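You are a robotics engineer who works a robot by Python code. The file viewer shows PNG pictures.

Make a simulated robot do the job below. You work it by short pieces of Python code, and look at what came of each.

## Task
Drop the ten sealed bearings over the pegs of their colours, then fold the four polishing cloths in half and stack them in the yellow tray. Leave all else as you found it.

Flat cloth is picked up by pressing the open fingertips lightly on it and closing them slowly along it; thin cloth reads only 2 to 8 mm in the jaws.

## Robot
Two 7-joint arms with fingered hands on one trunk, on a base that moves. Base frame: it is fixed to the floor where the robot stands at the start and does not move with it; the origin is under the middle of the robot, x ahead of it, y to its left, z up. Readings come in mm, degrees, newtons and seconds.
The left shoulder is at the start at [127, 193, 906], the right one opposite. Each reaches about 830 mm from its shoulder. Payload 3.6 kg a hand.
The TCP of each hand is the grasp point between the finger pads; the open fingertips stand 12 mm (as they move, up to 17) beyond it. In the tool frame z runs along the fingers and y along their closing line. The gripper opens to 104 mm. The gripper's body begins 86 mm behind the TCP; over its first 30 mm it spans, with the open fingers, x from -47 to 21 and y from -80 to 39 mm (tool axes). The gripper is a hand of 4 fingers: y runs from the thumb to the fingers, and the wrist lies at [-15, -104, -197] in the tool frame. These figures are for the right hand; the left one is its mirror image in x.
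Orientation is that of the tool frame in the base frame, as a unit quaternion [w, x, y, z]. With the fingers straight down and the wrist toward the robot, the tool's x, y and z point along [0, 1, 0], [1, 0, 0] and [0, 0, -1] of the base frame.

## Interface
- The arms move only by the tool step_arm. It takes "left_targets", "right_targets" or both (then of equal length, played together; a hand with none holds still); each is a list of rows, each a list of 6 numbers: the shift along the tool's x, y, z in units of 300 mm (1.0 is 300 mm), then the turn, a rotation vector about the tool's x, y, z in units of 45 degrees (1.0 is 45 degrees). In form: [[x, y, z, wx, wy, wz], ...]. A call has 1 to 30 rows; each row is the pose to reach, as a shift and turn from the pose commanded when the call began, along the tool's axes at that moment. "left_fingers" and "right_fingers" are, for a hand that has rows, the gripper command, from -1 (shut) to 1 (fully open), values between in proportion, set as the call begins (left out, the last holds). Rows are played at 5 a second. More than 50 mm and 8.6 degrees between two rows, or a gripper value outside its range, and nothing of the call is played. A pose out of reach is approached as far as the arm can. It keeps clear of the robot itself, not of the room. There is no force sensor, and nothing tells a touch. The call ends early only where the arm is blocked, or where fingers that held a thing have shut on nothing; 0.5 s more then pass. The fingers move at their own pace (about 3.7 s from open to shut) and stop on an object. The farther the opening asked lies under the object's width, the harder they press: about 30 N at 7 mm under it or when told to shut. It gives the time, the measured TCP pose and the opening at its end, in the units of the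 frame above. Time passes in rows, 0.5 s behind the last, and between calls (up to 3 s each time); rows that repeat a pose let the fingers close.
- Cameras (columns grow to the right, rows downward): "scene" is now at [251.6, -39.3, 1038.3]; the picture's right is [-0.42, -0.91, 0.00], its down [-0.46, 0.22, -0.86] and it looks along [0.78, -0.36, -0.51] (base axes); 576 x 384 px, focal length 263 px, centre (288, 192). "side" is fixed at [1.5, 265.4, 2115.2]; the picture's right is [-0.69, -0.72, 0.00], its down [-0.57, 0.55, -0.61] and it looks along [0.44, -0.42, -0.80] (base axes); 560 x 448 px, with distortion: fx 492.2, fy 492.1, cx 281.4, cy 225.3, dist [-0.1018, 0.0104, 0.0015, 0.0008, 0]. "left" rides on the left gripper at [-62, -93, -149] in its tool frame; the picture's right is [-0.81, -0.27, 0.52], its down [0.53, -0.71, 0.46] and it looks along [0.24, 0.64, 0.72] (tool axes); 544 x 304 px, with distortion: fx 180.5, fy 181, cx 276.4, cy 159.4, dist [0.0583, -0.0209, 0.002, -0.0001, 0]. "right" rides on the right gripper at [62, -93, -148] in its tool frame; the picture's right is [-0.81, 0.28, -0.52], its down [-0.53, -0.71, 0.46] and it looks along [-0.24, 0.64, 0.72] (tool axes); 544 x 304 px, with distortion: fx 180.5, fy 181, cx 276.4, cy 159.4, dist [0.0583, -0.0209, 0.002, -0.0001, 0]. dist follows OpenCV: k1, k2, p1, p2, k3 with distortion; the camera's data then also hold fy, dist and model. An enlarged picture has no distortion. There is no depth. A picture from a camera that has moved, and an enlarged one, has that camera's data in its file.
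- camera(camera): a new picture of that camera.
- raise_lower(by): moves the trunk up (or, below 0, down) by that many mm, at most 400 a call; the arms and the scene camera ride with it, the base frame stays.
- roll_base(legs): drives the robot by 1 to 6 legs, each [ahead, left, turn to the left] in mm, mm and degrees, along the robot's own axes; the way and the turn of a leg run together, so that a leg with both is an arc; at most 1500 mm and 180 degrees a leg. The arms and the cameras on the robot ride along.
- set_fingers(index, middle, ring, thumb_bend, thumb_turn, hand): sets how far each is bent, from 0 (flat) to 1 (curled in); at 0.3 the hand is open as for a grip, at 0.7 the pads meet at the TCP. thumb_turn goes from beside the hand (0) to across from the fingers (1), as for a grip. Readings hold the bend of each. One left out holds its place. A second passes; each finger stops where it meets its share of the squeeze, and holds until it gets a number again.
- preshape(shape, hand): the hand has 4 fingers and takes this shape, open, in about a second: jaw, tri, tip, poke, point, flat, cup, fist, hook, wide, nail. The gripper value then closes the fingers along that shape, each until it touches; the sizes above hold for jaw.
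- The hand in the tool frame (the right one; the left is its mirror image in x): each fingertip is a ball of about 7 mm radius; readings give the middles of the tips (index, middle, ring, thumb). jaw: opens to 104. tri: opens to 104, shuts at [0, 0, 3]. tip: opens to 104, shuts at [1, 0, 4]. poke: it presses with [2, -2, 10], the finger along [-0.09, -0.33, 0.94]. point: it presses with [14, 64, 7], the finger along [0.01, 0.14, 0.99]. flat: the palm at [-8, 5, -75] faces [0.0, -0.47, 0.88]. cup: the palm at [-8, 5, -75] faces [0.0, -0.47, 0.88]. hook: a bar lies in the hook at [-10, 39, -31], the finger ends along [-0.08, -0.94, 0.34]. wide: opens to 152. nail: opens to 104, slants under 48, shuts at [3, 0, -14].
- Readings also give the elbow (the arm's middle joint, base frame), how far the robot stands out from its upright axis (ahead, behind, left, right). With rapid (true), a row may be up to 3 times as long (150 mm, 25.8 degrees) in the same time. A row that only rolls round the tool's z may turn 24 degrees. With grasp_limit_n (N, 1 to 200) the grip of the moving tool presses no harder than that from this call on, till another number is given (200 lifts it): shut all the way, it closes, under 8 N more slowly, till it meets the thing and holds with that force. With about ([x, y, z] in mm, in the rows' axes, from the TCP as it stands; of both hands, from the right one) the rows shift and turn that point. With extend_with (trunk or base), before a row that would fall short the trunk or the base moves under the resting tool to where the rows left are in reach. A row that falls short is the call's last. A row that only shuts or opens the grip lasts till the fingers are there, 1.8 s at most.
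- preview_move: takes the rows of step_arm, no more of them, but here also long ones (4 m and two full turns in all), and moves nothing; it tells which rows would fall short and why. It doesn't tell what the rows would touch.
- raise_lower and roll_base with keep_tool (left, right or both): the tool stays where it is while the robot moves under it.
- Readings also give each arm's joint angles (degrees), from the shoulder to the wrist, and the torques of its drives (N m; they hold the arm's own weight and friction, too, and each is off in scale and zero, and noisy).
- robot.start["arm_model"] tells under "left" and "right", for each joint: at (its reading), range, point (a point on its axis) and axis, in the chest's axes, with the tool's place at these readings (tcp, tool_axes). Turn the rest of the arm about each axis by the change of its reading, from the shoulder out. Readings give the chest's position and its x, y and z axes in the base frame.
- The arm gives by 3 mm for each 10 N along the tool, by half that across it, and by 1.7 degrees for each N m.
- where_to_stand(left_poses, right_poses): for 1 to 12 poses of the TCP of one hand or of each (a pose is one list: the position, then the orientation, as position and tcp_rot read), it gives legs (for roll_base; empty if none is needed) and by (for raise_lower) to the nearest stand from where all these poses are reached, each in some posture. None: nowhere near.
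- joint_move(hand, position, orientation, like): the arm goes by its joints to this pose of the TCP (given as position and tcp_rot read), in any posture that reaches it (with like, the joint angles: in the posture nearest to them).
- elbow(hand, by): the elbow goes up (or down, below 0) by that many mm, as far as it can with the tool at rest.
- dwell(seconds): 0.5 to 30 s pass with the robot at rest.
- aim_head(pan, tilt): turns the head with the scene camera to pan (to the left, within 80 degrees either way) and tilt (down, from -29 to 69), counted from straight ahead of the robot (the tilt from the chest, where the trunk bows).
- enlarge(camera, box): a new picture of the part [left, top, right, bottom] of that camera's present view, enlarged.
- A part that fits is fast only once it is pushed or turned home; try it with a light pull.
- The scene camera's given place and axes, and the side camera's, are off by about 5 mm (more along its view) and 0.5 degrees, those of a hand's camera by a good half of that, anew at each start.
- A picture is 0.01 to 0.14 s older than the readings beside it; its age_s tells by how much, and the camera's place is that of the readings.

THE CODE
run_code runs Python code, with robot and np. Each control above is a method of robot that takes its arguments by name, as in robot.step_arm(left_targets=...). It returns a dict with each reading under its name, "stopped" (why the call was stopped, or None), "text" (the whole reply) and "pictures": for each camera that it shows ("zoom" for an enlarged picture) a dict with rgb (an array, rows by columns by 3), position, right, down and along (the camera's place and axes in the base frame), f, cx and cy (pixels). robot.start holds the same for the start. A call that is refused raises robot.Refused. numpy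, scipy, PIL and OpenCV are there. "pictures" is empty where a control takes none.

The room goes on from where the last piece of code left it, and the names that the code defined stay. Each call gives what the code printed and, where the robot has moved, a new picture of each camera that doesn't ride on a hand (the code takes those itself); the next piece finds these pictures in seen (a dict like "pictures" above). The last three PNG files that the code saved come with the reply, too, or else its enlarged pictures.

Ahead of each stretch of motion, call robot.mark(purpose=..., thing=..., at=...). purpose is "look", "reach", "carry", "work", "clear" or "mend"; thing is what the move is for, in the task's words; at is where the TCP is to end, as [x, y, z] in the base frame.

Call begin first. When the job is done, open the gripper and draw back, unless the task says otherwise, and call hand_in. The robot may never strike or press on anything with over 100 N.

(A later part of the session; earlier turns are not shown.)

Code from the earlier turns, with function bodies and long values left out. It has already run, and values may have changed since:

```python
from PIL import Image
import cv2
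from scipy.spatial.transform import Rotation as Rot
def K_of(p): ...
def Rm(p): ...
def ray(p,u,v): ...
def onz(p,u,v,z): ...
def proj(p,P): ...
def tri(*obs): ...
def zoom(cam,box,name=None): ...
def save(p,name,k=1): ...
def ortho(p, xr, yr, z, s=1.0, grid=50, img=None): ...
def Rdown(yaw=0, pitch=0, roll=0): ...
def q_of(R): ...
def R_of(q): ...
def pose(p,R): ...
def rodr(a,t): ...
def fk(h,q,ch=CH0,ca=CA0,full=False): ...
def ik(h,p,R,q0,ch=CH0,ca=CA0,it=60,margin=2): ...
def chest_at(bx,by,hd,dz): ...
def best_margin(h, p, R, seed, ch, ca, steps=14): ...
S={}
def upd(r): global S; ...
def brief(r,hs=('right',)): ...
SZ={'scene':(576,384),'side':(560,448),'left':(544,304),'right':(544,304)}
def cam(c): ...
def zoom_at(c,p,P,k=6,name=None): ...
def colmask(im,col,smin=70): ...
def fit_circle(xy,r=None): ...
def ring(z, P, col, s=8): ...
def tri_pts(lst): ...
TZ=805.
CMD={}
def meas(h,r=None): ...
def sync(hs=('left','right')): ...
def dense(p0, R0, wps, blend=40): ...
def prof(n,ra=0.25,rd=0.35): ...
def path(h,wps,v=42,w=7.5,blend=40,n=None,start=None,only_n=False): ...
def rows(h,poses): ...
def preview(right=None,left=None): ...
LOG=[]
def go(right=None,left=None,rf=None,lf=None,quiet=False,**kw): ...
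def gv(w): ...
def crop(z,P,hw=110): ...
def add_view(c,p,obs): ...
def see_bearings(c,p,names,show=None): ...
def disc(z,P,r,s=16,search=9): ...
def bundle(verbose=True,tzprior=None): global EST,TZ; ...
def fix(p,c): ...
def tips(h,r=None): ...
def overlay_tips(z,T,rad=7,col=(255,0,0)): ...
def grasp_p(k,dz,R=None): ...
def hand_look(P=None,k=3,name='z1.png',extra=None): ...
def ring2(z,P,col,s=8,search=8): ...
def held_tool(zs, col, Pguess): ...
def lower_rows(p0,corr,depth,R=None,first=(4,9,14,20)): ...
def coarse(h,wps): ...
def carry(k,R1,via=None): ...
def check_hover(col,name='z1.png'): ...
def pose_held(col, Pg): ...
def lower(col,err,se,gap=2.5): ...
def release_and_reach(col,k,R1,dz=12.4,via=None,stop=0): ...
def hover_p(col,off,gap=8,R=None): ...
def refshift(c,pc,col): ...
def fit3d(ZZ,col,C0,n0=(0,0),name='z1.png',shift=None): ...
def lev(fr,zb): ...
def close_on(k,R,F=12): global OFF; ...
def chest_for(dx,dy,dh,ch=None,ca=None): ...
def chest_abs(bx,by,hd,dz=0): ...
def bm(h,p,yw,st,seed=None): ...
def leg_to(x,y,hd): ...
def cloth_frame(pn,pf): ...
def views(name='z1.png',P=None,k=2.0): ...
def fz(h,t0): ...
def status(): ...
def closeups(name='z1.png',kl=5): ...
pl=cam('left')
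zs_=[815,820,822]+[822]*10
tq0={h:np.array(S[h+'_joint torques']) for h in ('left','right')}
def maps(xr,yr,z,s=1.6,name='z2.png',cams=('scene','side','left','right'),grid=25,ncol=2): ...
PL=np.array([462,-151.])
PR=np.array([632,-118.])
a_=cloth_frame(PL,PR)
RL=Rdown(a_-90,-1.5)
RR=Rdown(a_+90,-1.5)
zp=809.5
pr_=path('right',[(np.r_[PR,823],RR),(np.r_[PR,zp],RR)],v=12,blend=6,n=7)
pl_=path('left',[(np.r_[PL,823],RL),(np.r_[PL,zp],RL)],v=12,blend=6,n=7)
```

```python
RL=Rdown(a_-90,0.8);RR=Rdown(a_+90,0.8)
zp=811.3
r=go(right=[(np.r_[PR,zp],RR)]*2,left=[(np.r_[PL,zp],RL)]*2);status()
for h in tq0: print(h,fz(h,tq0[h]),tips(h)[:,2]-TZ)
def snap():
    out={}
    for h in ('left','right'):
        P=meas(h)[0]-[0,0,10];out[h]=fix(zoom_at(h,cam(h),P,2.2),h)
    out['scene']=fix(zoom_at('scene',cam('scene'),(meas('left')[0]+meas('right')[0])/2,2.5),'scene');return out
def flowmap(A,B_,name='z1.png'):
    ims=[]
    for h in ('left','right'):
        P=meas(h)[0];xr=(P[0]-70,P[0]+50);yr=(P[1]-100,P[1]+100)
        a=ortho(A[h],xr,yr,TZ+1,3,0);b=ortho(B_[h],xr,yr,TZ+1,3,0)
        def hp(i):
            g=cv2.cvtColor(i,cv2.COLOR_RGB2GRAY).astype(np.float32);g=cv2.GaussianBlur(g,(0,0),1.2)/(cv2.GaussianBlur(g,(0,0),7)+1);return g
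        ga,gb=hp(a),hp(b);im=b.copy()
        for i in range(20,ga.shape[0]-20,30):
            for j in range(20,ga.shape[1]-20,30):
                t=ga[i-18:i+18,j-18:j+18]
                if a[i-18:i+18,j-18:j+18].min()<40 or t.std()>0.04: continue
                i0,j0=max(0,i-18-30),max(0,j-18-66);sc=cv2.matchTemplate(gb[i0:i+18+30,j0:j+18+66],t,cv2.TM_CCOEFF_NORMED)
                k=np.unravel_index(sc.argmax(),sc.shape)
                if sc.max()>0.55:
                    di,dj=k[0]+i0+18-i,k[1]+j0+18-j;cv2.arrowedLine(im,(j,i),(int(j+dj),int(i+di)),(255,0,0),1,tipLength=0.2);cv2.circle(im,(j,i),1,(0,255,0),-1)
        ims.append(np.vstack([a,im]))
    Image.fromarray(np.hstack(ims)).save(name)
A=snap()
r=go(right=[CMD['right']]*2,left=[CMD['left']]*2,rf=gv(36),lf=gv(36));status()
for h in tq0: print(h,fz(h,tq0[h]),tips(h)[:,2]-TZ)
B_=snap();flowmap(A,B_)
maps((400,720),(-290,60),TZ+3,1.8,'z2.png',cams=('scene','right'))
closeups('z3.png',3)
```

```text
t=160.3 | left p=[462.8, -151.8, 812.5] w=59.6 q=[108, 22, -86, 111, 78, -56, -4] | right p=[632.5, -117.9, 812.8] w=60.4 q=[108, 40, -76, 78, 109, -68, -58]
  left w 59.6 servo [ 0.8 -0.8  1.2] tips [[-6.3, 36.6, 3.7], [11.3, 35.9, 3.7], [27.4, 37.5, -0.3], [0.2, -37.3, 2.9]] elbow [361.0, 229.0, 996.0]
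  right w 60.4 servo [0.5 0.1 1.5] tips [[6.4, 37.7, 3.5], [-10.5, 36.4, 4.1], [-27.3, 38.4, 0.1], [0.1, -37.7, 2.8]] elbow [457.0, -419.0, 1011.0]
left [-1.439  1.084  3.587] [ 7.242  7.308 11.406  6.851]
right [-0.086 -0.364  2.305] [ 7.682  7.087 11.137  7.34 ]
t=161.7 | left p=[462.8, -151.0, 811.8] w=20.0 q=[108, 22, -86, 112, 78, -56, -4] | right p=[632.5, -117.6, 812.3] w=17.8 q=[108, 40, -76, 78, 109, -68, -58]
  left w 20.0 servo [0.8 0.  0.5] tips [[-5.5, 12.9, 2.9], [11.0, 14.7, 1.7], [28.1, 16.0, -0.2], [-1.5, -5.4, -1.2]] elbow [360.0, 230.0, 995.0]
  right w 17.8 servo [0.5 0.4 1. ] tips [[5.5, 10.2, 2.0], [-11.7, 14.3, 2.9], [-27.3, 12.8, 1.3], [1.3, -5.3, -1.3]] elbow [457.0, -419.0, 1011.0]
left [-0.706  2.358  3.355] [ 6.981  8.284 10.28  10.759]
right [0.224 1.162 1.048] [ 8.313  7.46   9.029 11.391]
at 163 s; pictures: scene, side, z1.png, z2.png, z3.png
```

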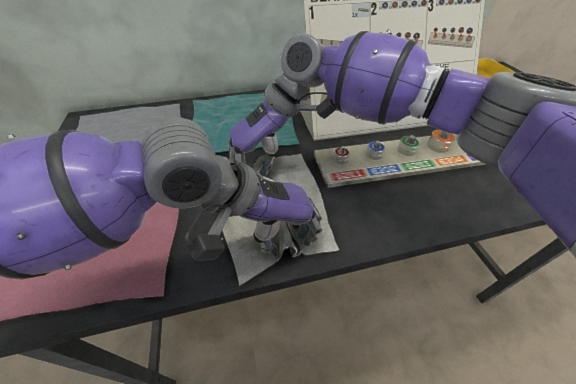

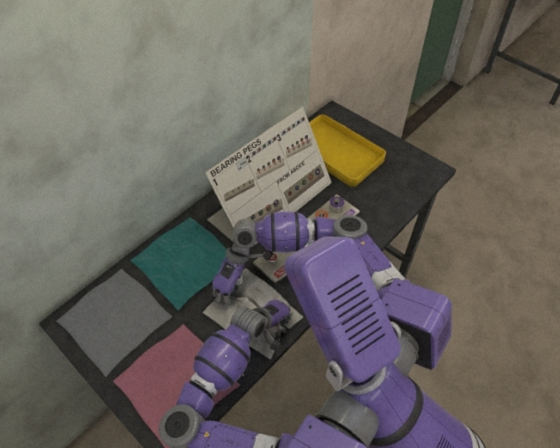

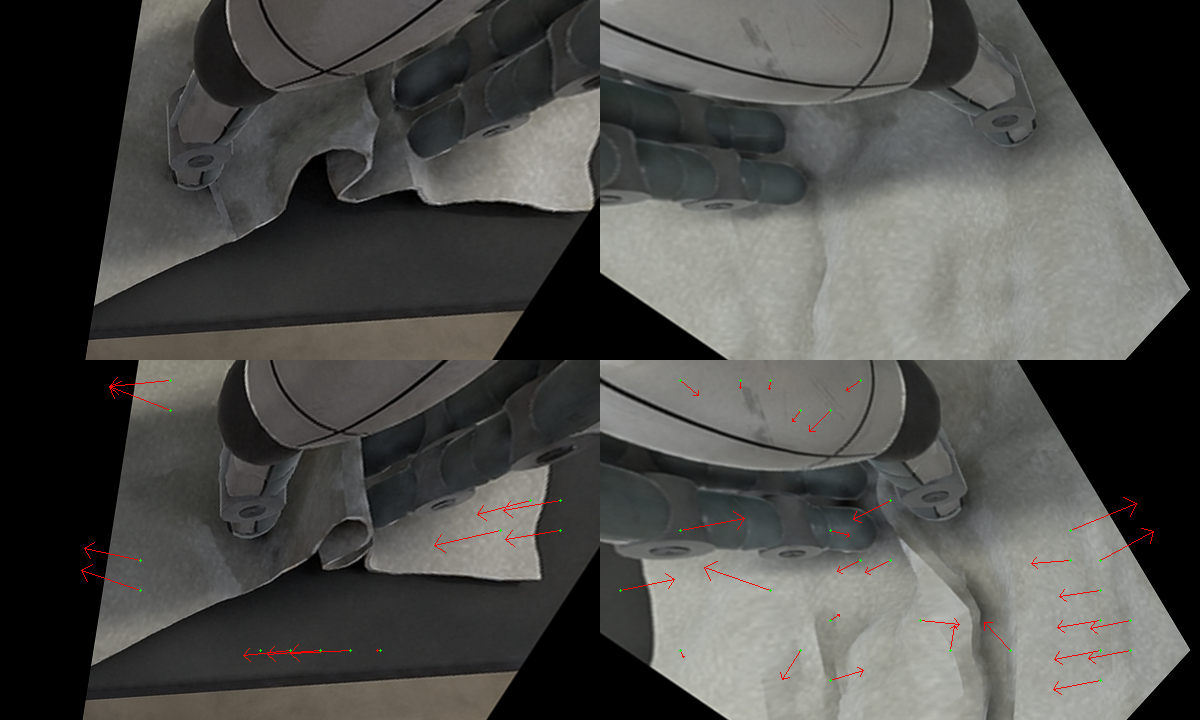

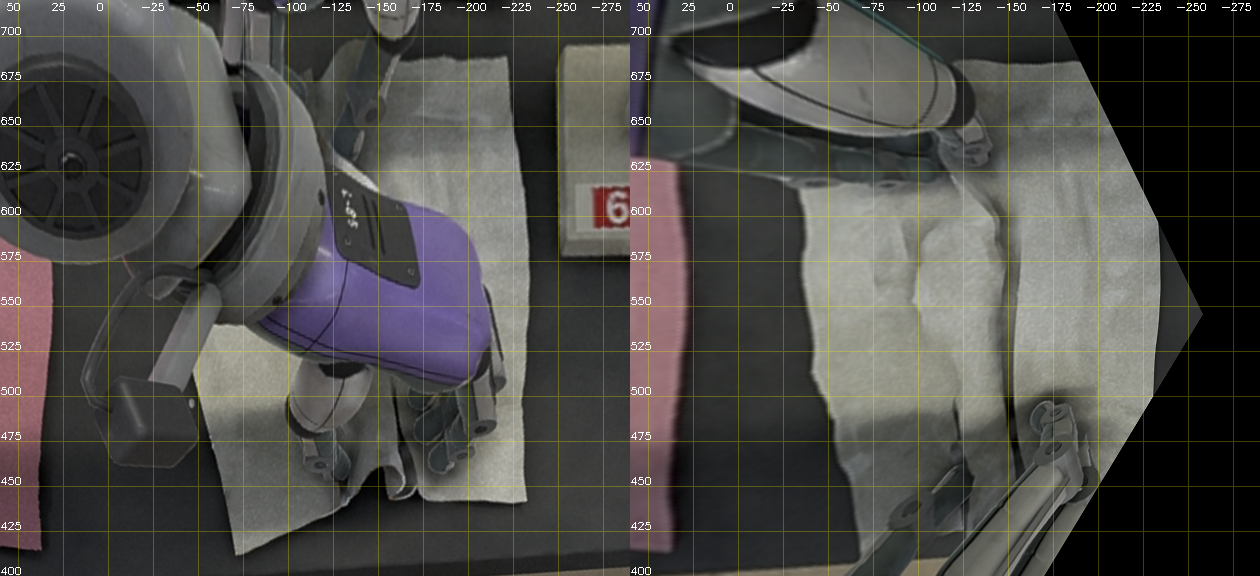

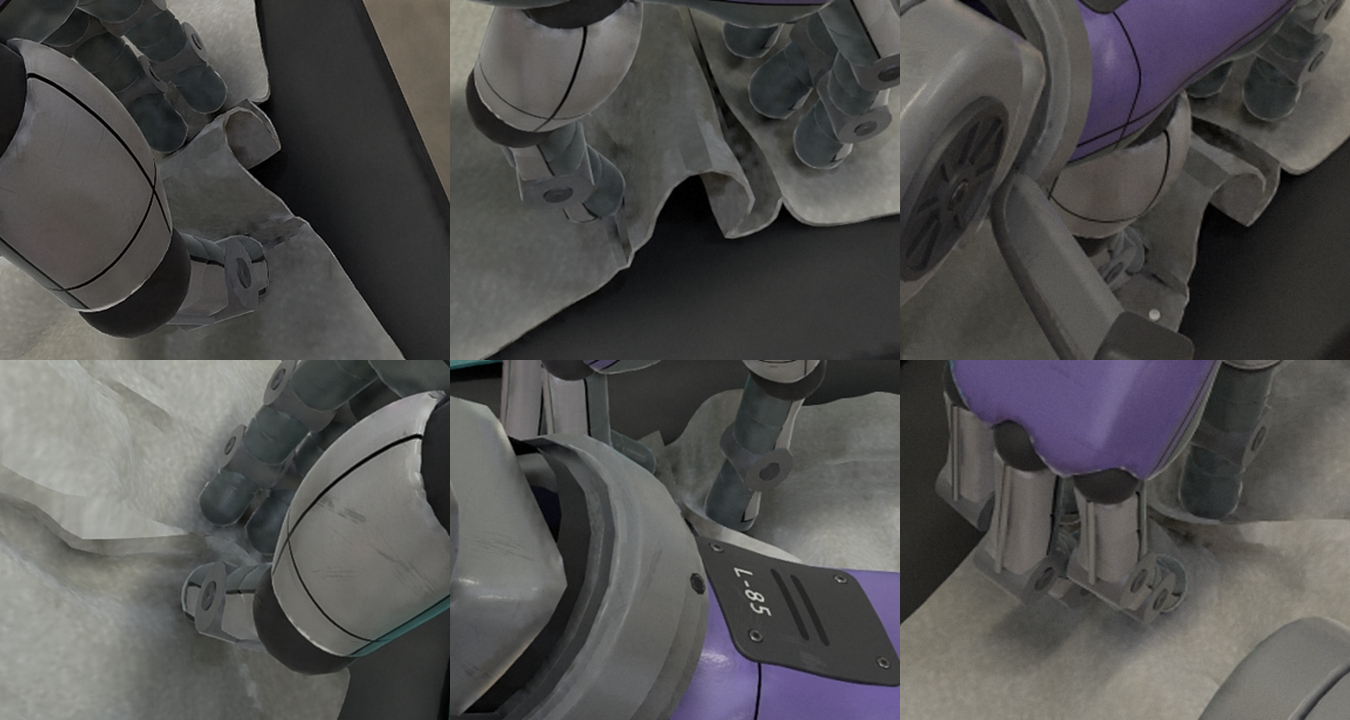

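```python
r=robot.camera(camera='left');print(r['text'][:1500]);print([k for k in r])
```

```text
taken
['stopped', 'text', 'taken', 'pictures']
at 163 s; pictures: none, as the robot has not moved
```

```python
def now_tips():
    r=robot.preview_move(left_targets=[[0]*6],right_targets=[[0]*6]);out={}
    for h in ('left','right'):
        T=np.array(r[h+' fingertips at the last pose, as now bent (base frame)']);p,R=CMD[h];out[h]=(T-p)@R;print(h,out[h].round(0).tolist())
    return out
now_tips()
for L in LOG[-6:]: print(L['time_s'],L['left_width'],L['left_bend'],L['right_width'],L['right_bend'])
print(LOG[-1]['text'])
```

```text
left [[-5.0, 32.0, 4.0], [11.0, 27.0, 4.0], [29.0, 26.0, -0.0], [0.0, -27.0, 2.0]]
right [[6.0, 13.0, 3.0], [-12.0, 13.0, 2.0], [-27.0, 9.0, 0.0], [-0.0, -14.0, 3.0]]
152.4 0.8 [0.59, 0.75, 0.7, 0.7, 1.0] 0.8 [0.73, 0.62, 0.7, 0.7, 1.0]
155.1 89.6 [0.36, 0.36, 0.36, 0.36, 0.98] 89.2 [0.36, 0.36, 0.36, 0.36, 0.98]
157.0 89.0 [0.36, 0.36, 0.36, 0.36, 0.98] 88.4 [0.36, 0.37, 0.36, 0.36, 0.98]
158.7 61.2 [0.47, 0.47, 0.47, 0.46, 0.99] 60.0 [0.47, 0.47, 0.47, 0.46, 1.0]
160.3 59.6 [0.47, 0.48, 0.47, 0.46, 0.99] 60.4 [0.47, 0.47, 0.47, 0.47, 1.0]
161.7 20.0 [0.68, 0.65, 0.64, 0.65, 1.0] 17.8 [0.7, 0.66, 0.65, 0.65, 1.0]
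time_s: 161.7
left_position: [462.8, -151.0, 811.8]
left_tcp_rot: [0.009, 0.995, 0.096, 0.003]
left_width: 20.0
left_shape: jaw
left_bend: [0.68, 0.65, 0.64, 0.65, 1.0]
left_fingertips: [[-5.5, 12.9, 2.9], [11.0, 14.7, 1.7], [28.1, 16.0, -0.2], [-1.5, -5.4, -1.2]]
left_joint angles: [108.2, 22.5, -85.5, 111.5, 77.9, -55.9, -3.6]
left_joint torques: [12.72, -1.15, 7.91, 1.38, 0.04, 0.77, 0.12]
left_elbow: [360.0, 230.0, 995.0]
right_position: [632.5, -117.6, 812.3]
right_tcp_rot: [-0.001, -0.096, 0.995, 0.007]
right_width: 17.8
right_shape: jaw
right_bend: [0.7, 0.66, 0.65, 0.65, 1.0]
right_fingertips: [[5.5, 10.2, 2.0], [-11.7, 14.3, 2.9], [-27.3, 12.8, 1.3], [1.3, -5.3, -1.3]]
right_joint angles: [108.2, 39.6, -76.4, 78.2, 108.8, -68.4, -58.0]
right_joint torques: [16.21, 1.75, 6.69, 1.07, 0.42, 0.31, 0.01]
right_elbow: [457.0, -419.0, 1011.0]
left joints allow a turn about the tool's z of: [130.0, -160.0]
right joints allow a turn about the tool's z of: [220.0, -110.0]
trunk travel left (down, up): [-305.0, 232.0]
robot x, y, heading: [50.2, -123.5, 12.2]
stands out: [630.0, 280.0, 340.0, 440.0]
chest position: [119.7, -111.8, 1085.8]
chest axes: [[0.811, 0.1705, -0.5596], [-0.2058, 0.9786, -0.0002], [0.5476, 0.1153, 0.8287]]
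head pan, tilt: [-22.0, 47.9]
at 163 s; pictures: scene, side
```

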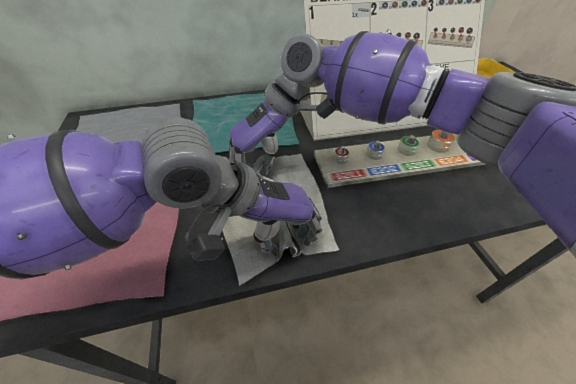

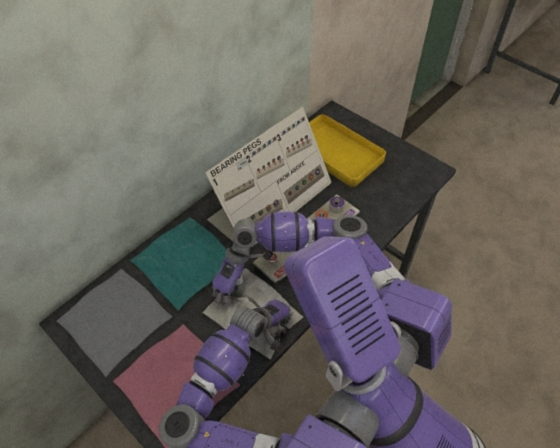

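```python
r=go(right=[CMD['right']]*10,left=[CMD['left']]*10,rf=-1,lf=-1,grasp_limit_n=6);status()
for h in tq0: print(h,fz(h,tq0[h]),tips(h)[:,2]-TZ)
maps((400,720),(-290,60),TZ+3,1.8,'z2.png',cams=('scene','right'))
closeups('z3.png',4)
now_tips();
```

```text
t=169.7 | left p=[462.6, -151.2, 812.2] w=37.6 q=[108, 22, -86, 112, 78, -56, -4] | right p=[632.8, -117.6, 813.6] w=4.8 q=[108, 40, -76, 78, 109, -68, -58]
  left w 37.6 servo [ 0.6 -0.2  0.9] tips [[-6.2, 24.9, 3.8], [11.5, 25.9, 4.0], [28.0, 24.9, 0.1], [-0.3, -25.3, 3.1]] elbow [360.0, 229.0, 996.0]
  right w 4.8 servo [0.8 0.4 2.3] tips [[6.3, 7.9, 3.3], [-11.1, 9.4, 3.5], [-27.8, 4.4, 0.5], [0.8, -8.6, 2.1]] elbow [457.0, -419.0, 1011.0]
left [1.067 0.553 2.312] [ 6.606  6.467 10.396  6.602]
right [0.824 2.153 4.441] [ 8.282  8.174 11.147  9.21 ]
left [[-5.0, 25.0, 4.0], [11.0, 27.0, 4.0], [29.0, 26.0, -0.0], [1.0, -25.0, 3.0]]
right [[6.0, 8.0, 2.0], [-12.0, 10.0, 3.0], [-28.0, 4.0, -1.0], [1.0, -8.0, 2.0]]
at 170 s; pictures: scene, side, z2.png, z3.png
```

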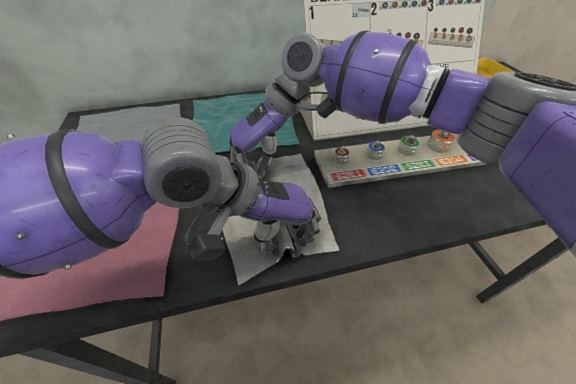

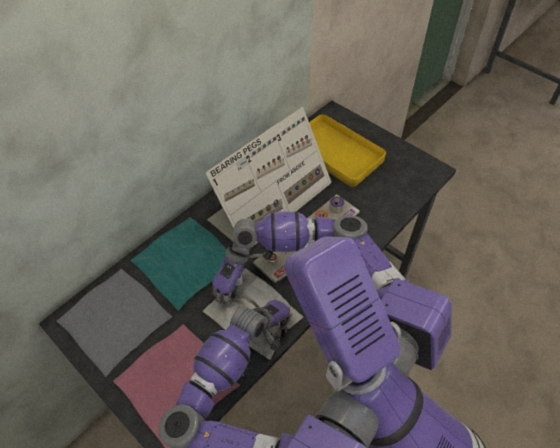

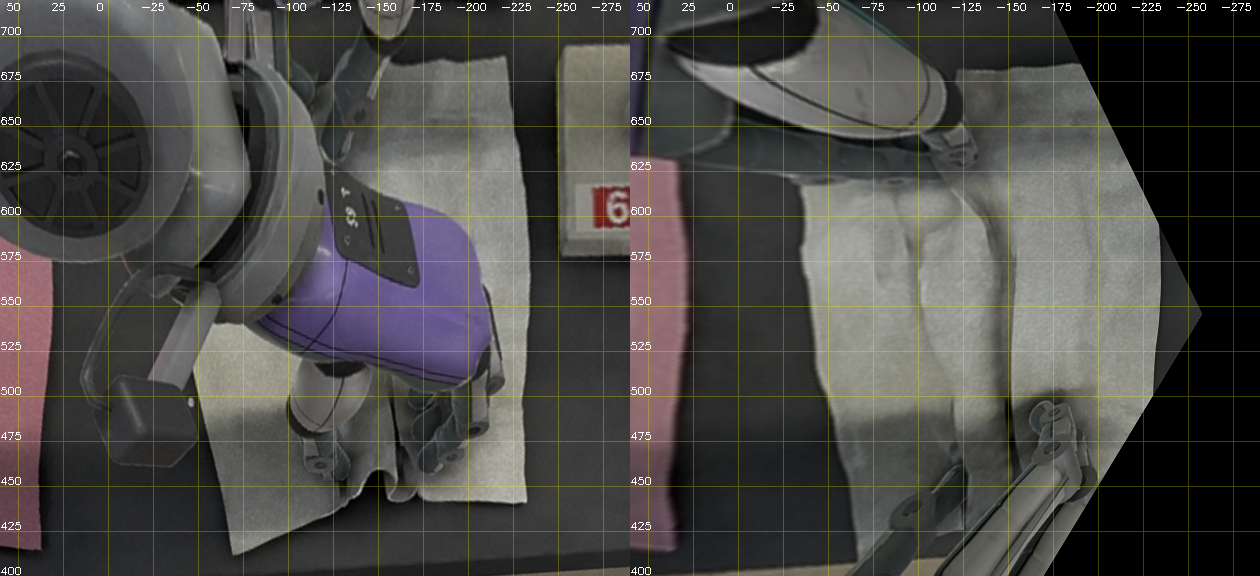

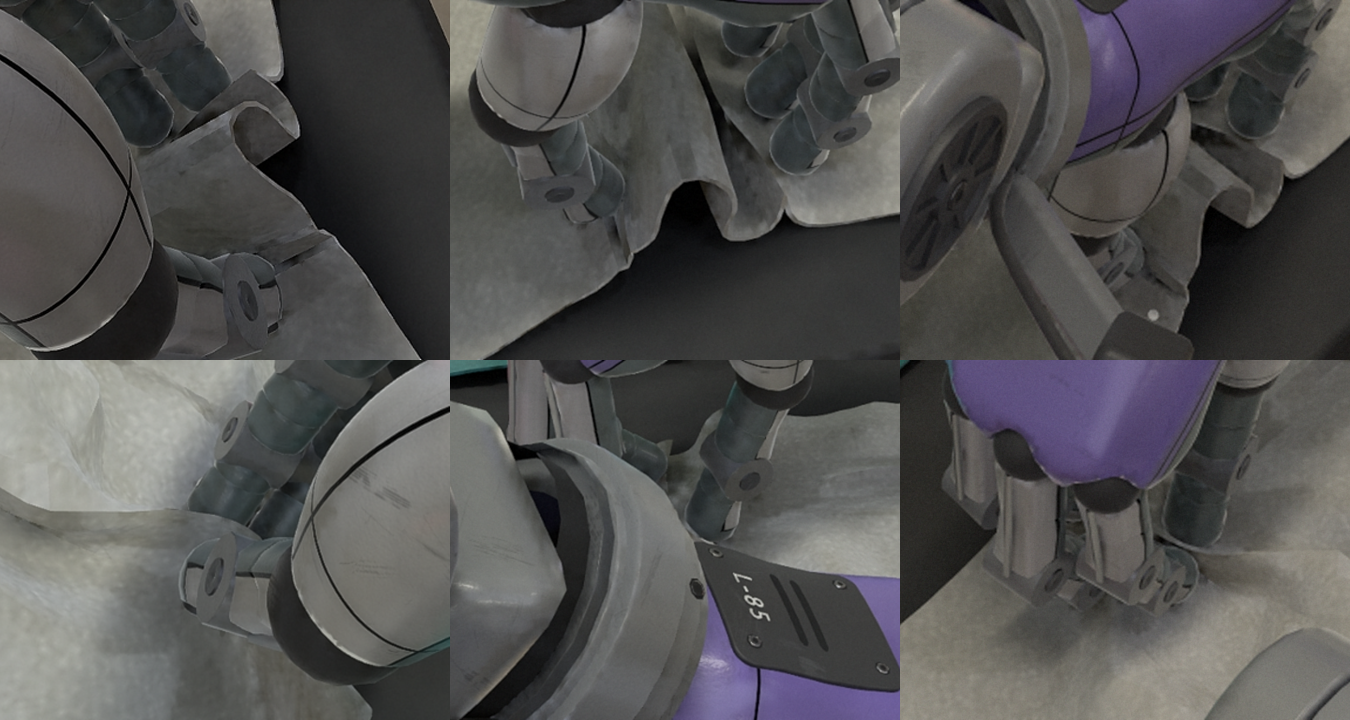

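```python
r=go(left=[(np.r_[PL,814.3],RL)]*10,lf=-1,grasp_limit_n=7);status()
closeups('z3.png',4)
now_tips();
```

```text
t=171.8 | left p=[462.4, -151.0, 814.3] w=37.2 q=[108, 22, -85, 112, 78, -56, -3]
  left w 37.2 servo [0.4 0.  0. ] tips [[-6.2, 24.9, 3.8], [11.5, 25.9, 4.0], [28.0, 24.9, 0.1], [-0.3, -25.3, 3.1]] elbow [360.0, 230.0, 997.0]
  right w 4.8 servo [0.8 0.3 2.3] tips [[6.3, 7.9, 3.3], [-11.1, 9.4, 3.5], [-27.8, 4.4, 0.5], [0.8, -8.6, 2.1]] elbow [457.0, -419.0, 1011.0]
left [[-5.0, 25.0, 4.0], [11.0, 27.0, 4.0], [29.0, 26.0, -0.0], [1.0, -25.0, 3.0]]
right [[6.0, 8.0, 2.0], [-12.0, 10.0, 3.0], [-28.0, 4.0, -1.0], [1.0, -8.0, 2.0]]
at 178 s; pictures: scene, side, z3.png
```

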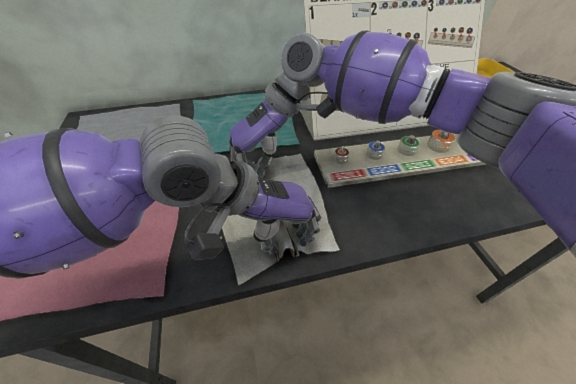

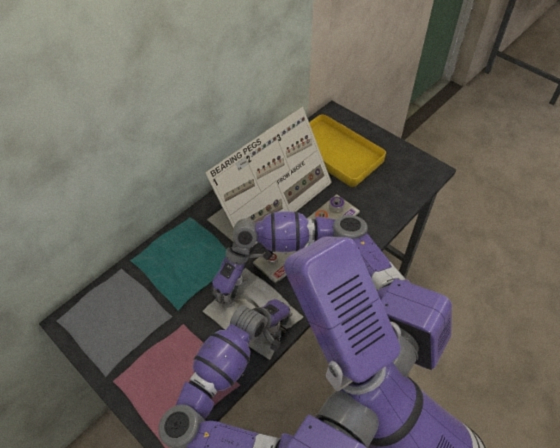

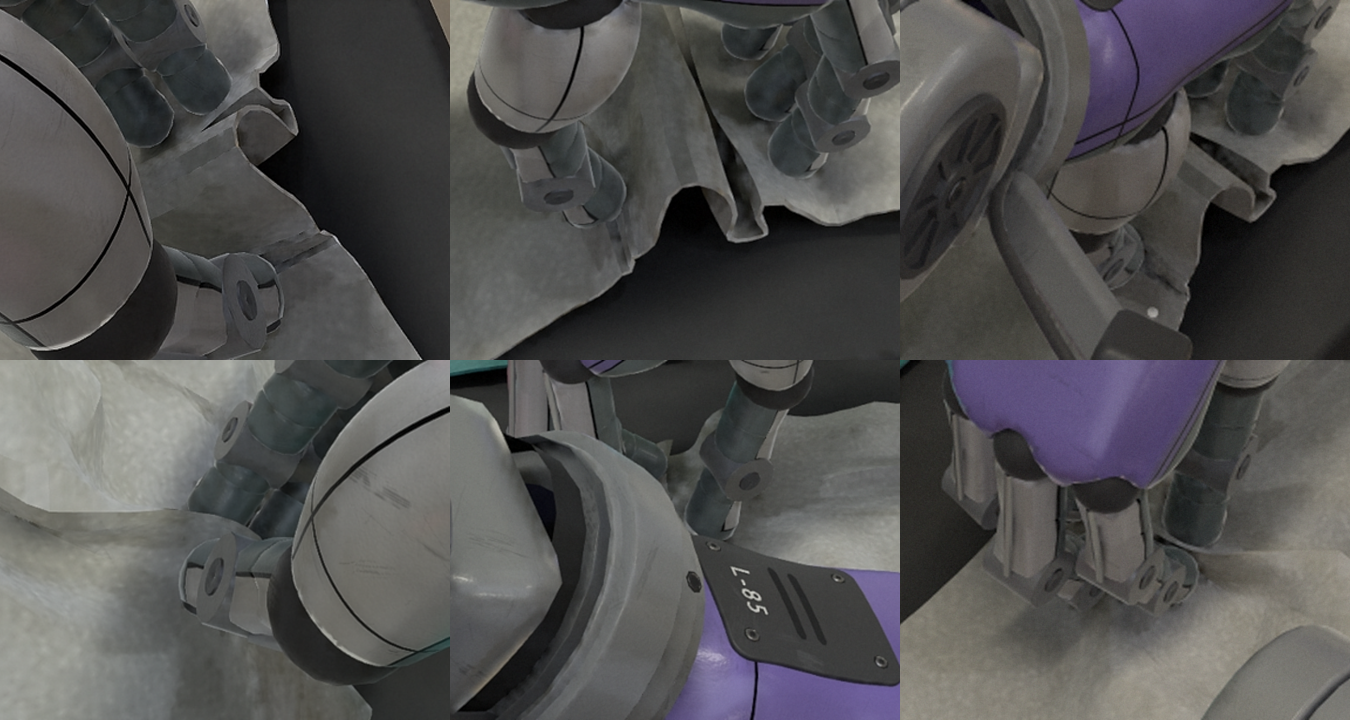

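```python
r=go(left=[(np.r_[PL,814.0],RL)]*7,lf=-1,grasp_limit_n=14);status()
closeups('z3.png',4)
now_tips();
```

```text
t=181.1 | left p=[462.4, -151.1, 814.3] w=37.2 q=[108, 22, -85, 112, 78, -56, -3]
  left w 37.2 servo [ 0.4 -0.1  0.3] tips [[-6.2, 24.9, 3.8], [11.5, 25.9, 4.0], [28.0, 24.9, 0.1], [-0.3, -25.3, 3.1]] elbow [360.0, 230.0, 997.0]
  right w 4.8 servo [0.8 0.3 2.3] tips [[6.3, 7.9, 3.3], [-11.1, 9.4, 3.5], [-27.8, 4.4, 0.5], [0.8, -8.6, 2.1]] elbow [457.0, -419.0, 1011.0]
left [[-5.0, 25.0, 4.0], [11.0, 27.0, 4.0], [29.0, 26.0, 0.0], [1.0, -25.0, 3.0]]
right [[6.0, 8.0, 2.0], [-12.0, 10.0, 3.0], [-28.0, 4.0, -1.0], [1.0, -8.0, 2.0]]
at 187 s; pictures: scene, side, z3.png
```

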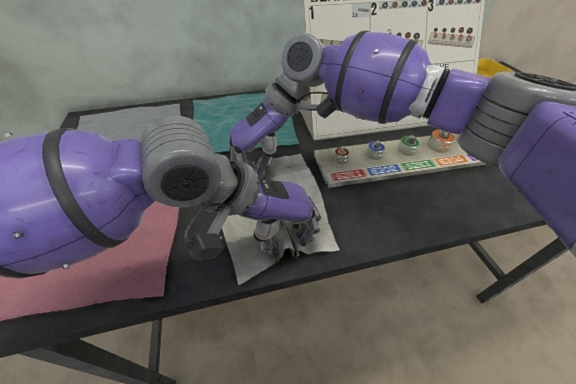

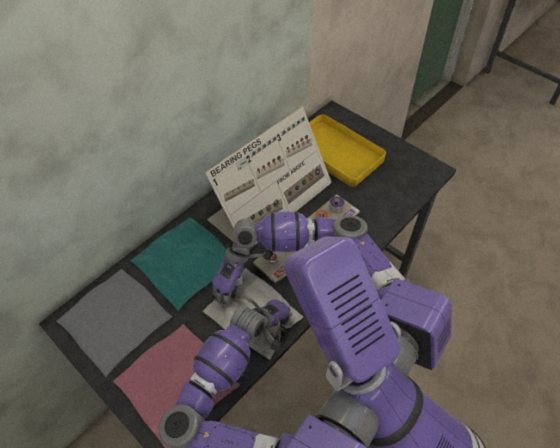

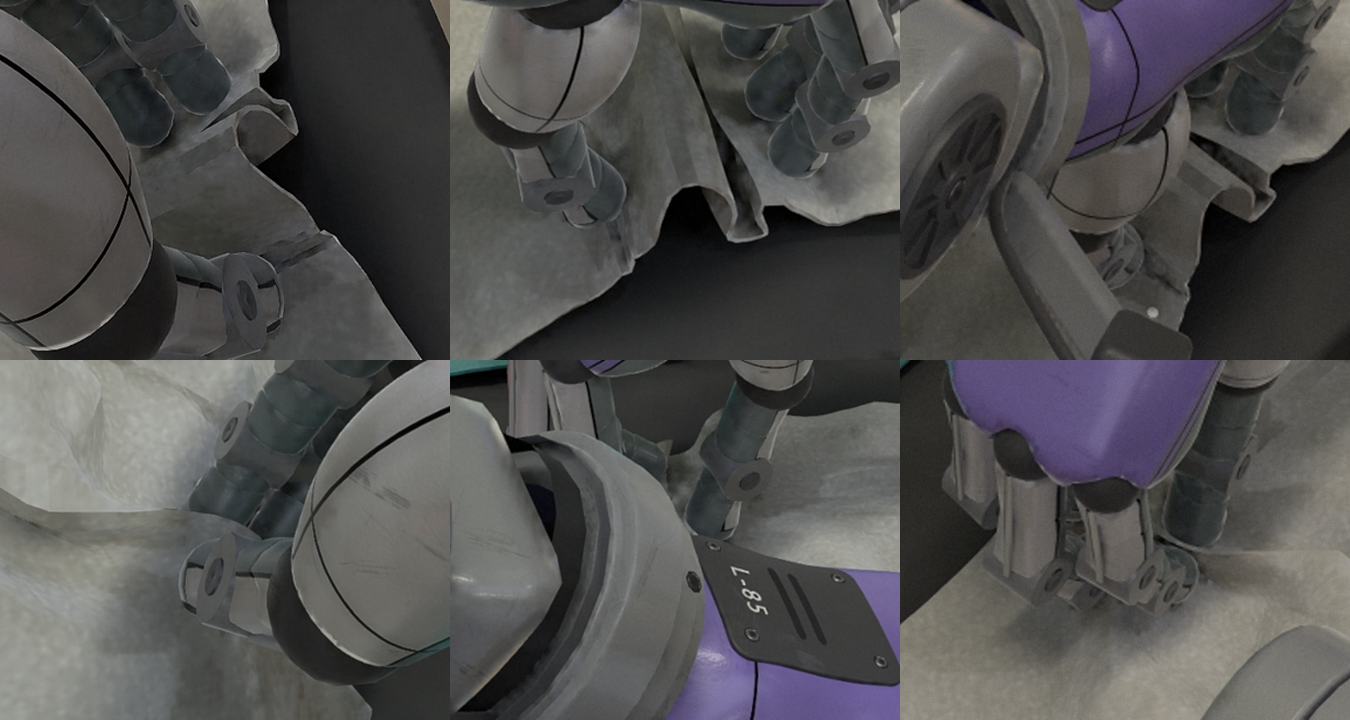

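```python
r=go(left=[(np.r_[PL,813.6],RL)]*8,lf=gv(3),grasp_limit_n=200);status()
closeups('z3.png',4)
now_tips();
```

```text
t=192.1 | left p=[462.2, -151.5, 814.1] w=0.6 q=[108, 22, -85, 112, 78, -56, -3]
  left w 0.6 servo [ 0.2 -0.5  0.5] tips [[-5.8, 5.9, 3.4], [9.8, 7.3, 4.1], [27.5, 2.0, 1.0], [-0.3, -8.8, 3.4]] elbow [360.0, 230.0, 996.0]
  right w 4.8 servo [0.8 0.4 2.3] tips [[6.3, 7.9, 3.3], [-11.1, 9.4, 3.5], [-27.8, 4.4, 0.5], [0.8, -8.6, 2.1]] elbow [457.0, -419.0, 1011.0]
left [[-5.0, 7.0, 4.0], [11.0, 7.0, 4.0], [28.0, 2.0, 1.0], [1.0, -8.0, 2.0]]
right [[6.0, 8.0, 2.0], [-12.0, 10.0, 3.0], [-28.0, 4.0, -1.0], [1.0, -8.0, 2.0]]
at 192 s; pictures: scene, side, z3.png
```

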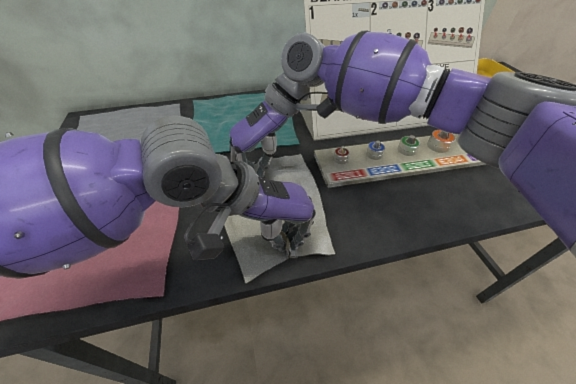

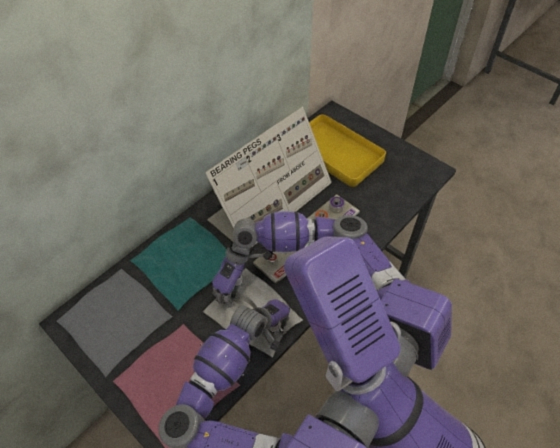

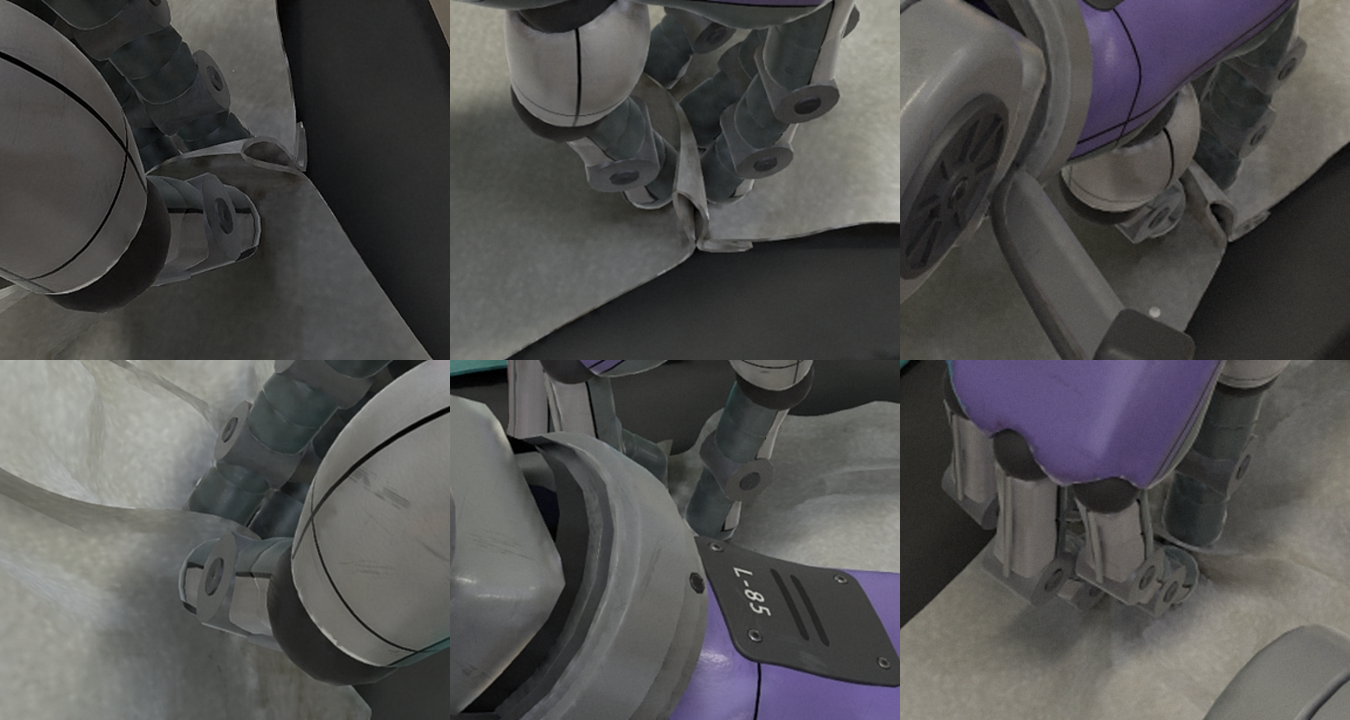

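```python
robot.mark(purpose='work',thing='white polishing cloth',at=[632,-118,880])
zs_=[817,823,832,844,858,872,880]
r=go(right=[(np.r_[PR,z],RR) for z in zs_],left=[(np.r_[PL,z],RL) for z in zs_]);status()
views('z1.png',k=1.6)
```

```text
t=194.0 | left p=[462.3, -151.3, 880.2] w=0.0 q=[114, 22, -79, 113, 85, -62, -1] | right p=[632.7, -118.6, 880.5] w=4.4 q=[114, 40, -73, 80, 110, -75, -53]
  left w 0.0 servo [ 0.3 -0.3  0.2] tips [[-5.8, 5.9, 3.4], [9.8, 7.3, 4.1], [27.4, 0.9, 1.2], [0.0, -9.8, 2.6]] elbow [368.0, 229.0, 1030.0]
  right w 4.4 servo [ 0.7 -0.6  0.5] tips [[6.3, 7.9, 3.3], [-11.2, 8.2, 4.0], [-27.8, 4.4, 0.5], [0.6, -5.8, 1.5]] elbow [461.0, -420.0, 1038.0]
at 194 s; pictures: scene, side, z1.png
```

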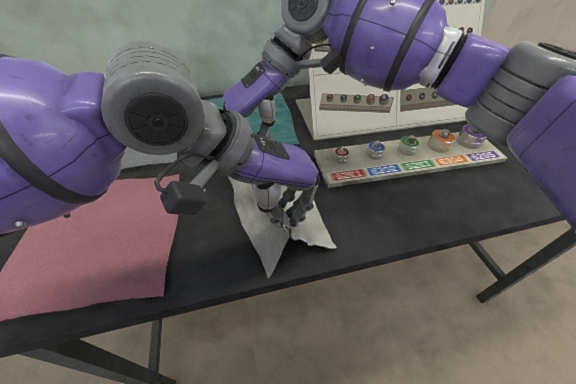

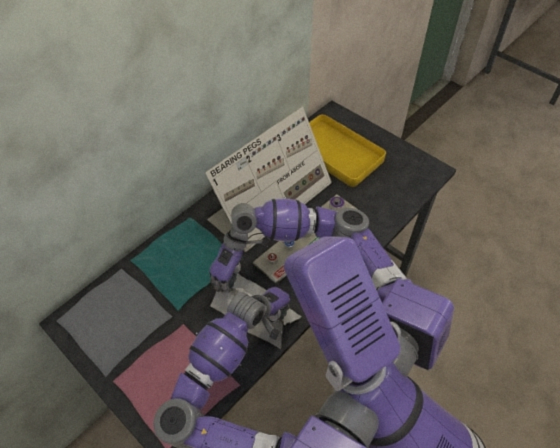

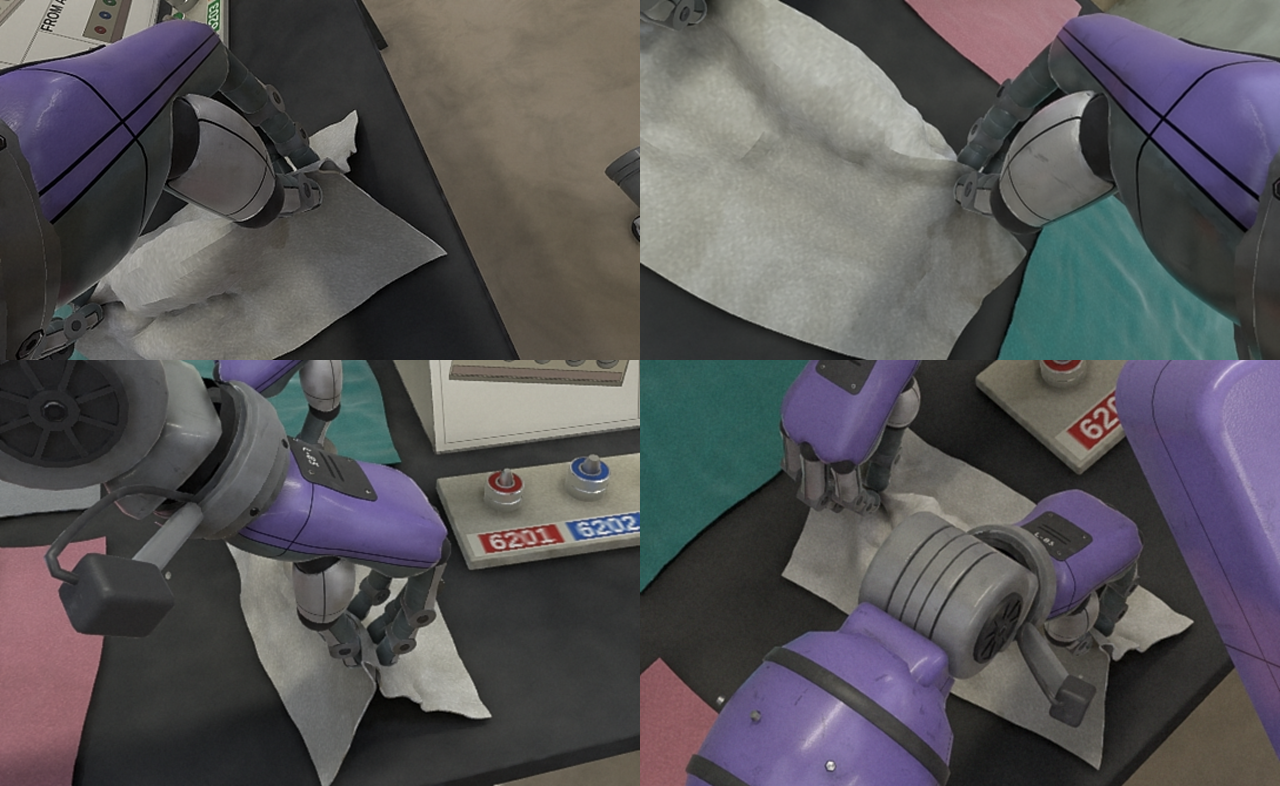

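```python
def pair(c,ang,z,span,pitch=0.8,leanL=0,leanR=0):
    d=np.array([np.cos(np.radians(ang)),np.sin(np.radians(ang))]);c=np.array(c,float)
    return (np.r_[c-d*span/2,z],Rdown(ang-90,pitch+leanL)),(np.r_[c+d*span/2,z],Rdown(ang+90,pitch+leanR))
def pair_path(states,v=36,w=6,blend=30,n=None,span=None):
    # states: list of (cx,cy,z,ang[,lean]); both hands move rigidly from their commanded poses
    pl,Rl=CMD['left'];pr,Rr=CMD['right'];c0=(pl+pr)/2;d=pr-pl;a0=np.degrees(np.arctan2(d[1],d[0]));s0=np.linalg.norm(d[:2])
    s1=s0 if span is None else span
    wps=[(np.array(s[:3],float),Rot.from_euler('z',s[3],degrees=True).as_matrix()) for s in states]
    P=path('right',wps,v=v,w=w,blend=blend,n=n,start=(c0,Rot.from_euler('z',a0,degrees=True).as_matrix()))
    L=[];R_=[];Rz0=Rot.from_euler('z',-a0,degrees=True).as_matrix()
    for i,(c,Rz) in enumerate(P):
        k=(s0+(s1-s0)*(i+1)/len(P))/s0;M=Rz@Rz0
        L.append((c+M@(pl-c0)*[k,k,1],M@Rl));R_.append((c+M@(pr-c0)*[k,k,1],M@Rr))
    return dict(left=L,right=R_)
c0=(PL+PR)/2
robot.mark(purpose='carry',thing='white polishing cloth',at=[660,-140,985])
r=go(**pair_path([(c0[0],c0[1],940,9),(c0[0]+25,c0[1]-10,985,2.6)],v=24));status()
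views('z1.png',k=1.3,P=(meas('left')[0]+meas('right')[0])/2-[0,0,60])
```

```text
t=195.9 | left p=[486.0, -149.0, 984.7] w=0.0 q=[123, 17, -70, 100, 103, -73, -15] | right p=[659.4, -140.8, 985.8] w=4.4 q=[125, 40, -70, 73, 112, -83, -45]
  left w 0.0 servo [ 0.5 -0.6 -0.3] tips [[-5.8, 5.9, 3.4], [9.8, 7.3, 4.1], [27.4, 0.9, 1.2], [0.0, -9.8, 2.6]] elbow [383.0, 206.0, 1082.0]
  right w 4.4 servo [ 0.9 -0.2  0.8] tips [[6.3, 7.9, 3.3], [-11.2, 8.2, 4.0], [-27.8, 4.4, 0.5], [0.6, -5.8, 1.5]] elbow [464.0, -418.1, 1088.0]
at 197 s; pictures: scene, side, z1.png
```

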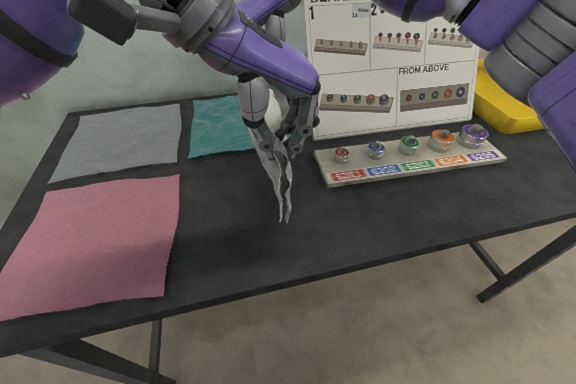

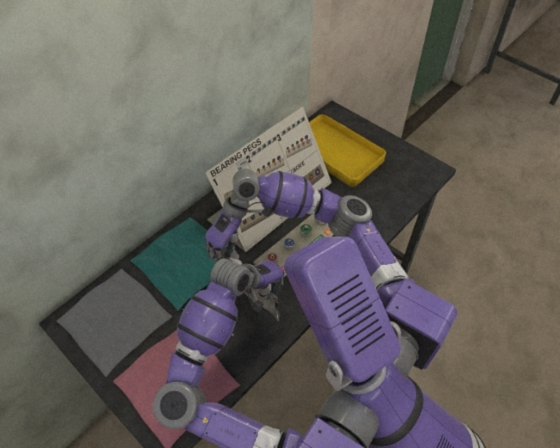

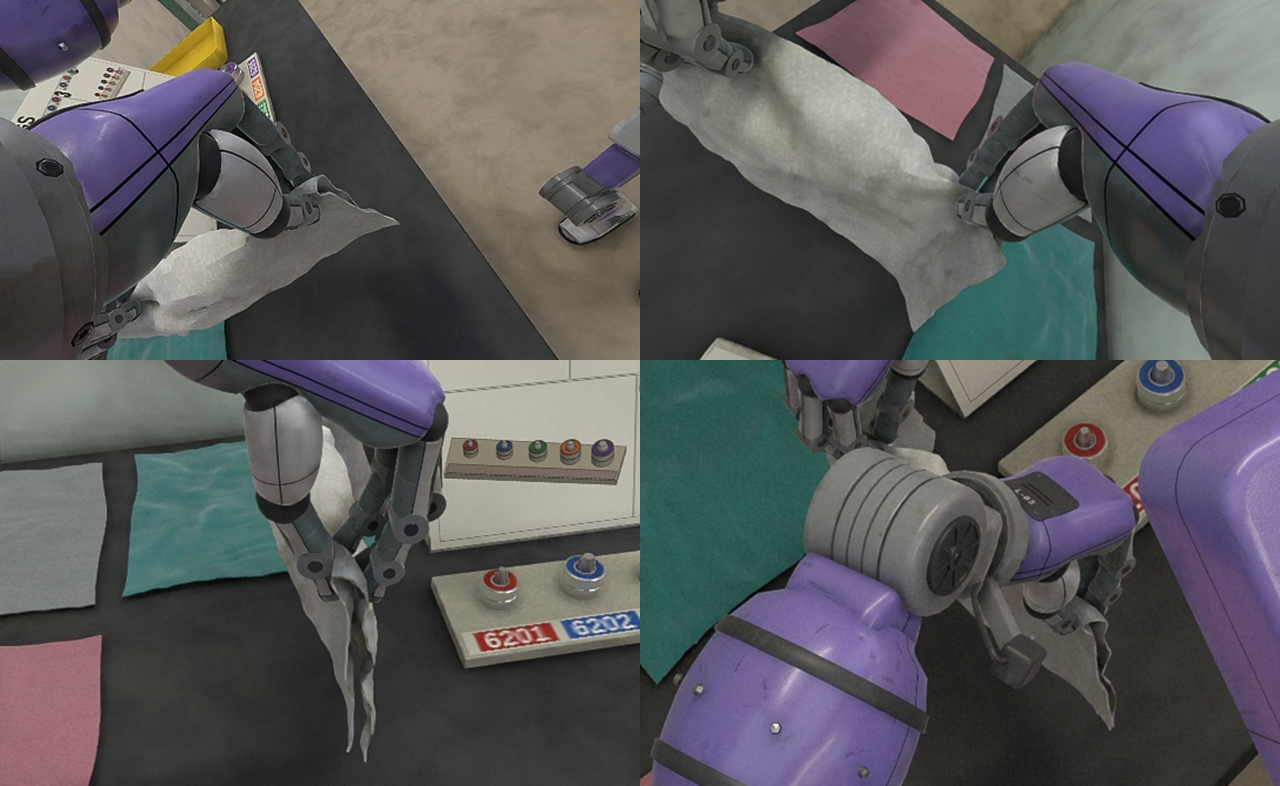

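```python
def vplane(name='z1.png',cams=('left','right','side'),s=2.0):
    pl=meas('left')[0];pr=meas('right')[0];c=(pl+pr)/2;d=pr-pl;d[2]=0;d/=np.linalg.norm(d);ims=[]
    us=np.arange(-160,160,1/s);vs=np.arange(50,-170,-1/s);U,V=np.meshgrid(us,vs)
    P=c+U[...,None]*d+V[...,None]*np.array([0,0,1.])
    for cm in cams:
        p=fix(cam(cm),cm)
        if cm in('side','scene'): p=fix(zoom_at(cm,p,c-[0,0,60],4 if cm=='side' else 2),cm)
        uv=proj(p,P.reshape(-1,3)).reshape(*U.shape,2).astype(np.float32)
        im=cv2.remap(np.ascontiguousarray(p['rgb']),uv[...,0],uv[...,1],cv2.INTER_CUBIC);ov=im.copy()
        for u in range(-150,151,25): cv2.line(ov,(int((u+160)*s),0),(int((u+160)*s),im.shape[0]),(255,255,0),1)
        for v in range(-150,51,25): cv2.line(ov,(0,int((50-v)*s)),(im.shape[1],int((50-v)*s)),(255,255,0),1)
        im=cv2.addWeighted(im,0.75,ov,0.25,0)
        for u in range(-150,151,50): cv2.putText(im,str(u),(int((u+160)*s)-10,10),0,0.35,(255,255,255),1)
        for v in range(-150,51,25): cv2.putText(im,str(v),(0,int((50-v)*s)-2),0,0.35,(255,255,255),1)
        ims.append(im)
    while len(ims)%2: ims.append(ims[0]*0)
    Image.fromarray(np.vstack([np.hstack(ims[i:i+2]) for i in range(0,len(ims),2)])).save(name)
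vplane()
```

```text
at 197 s; pictures: z1.png
```

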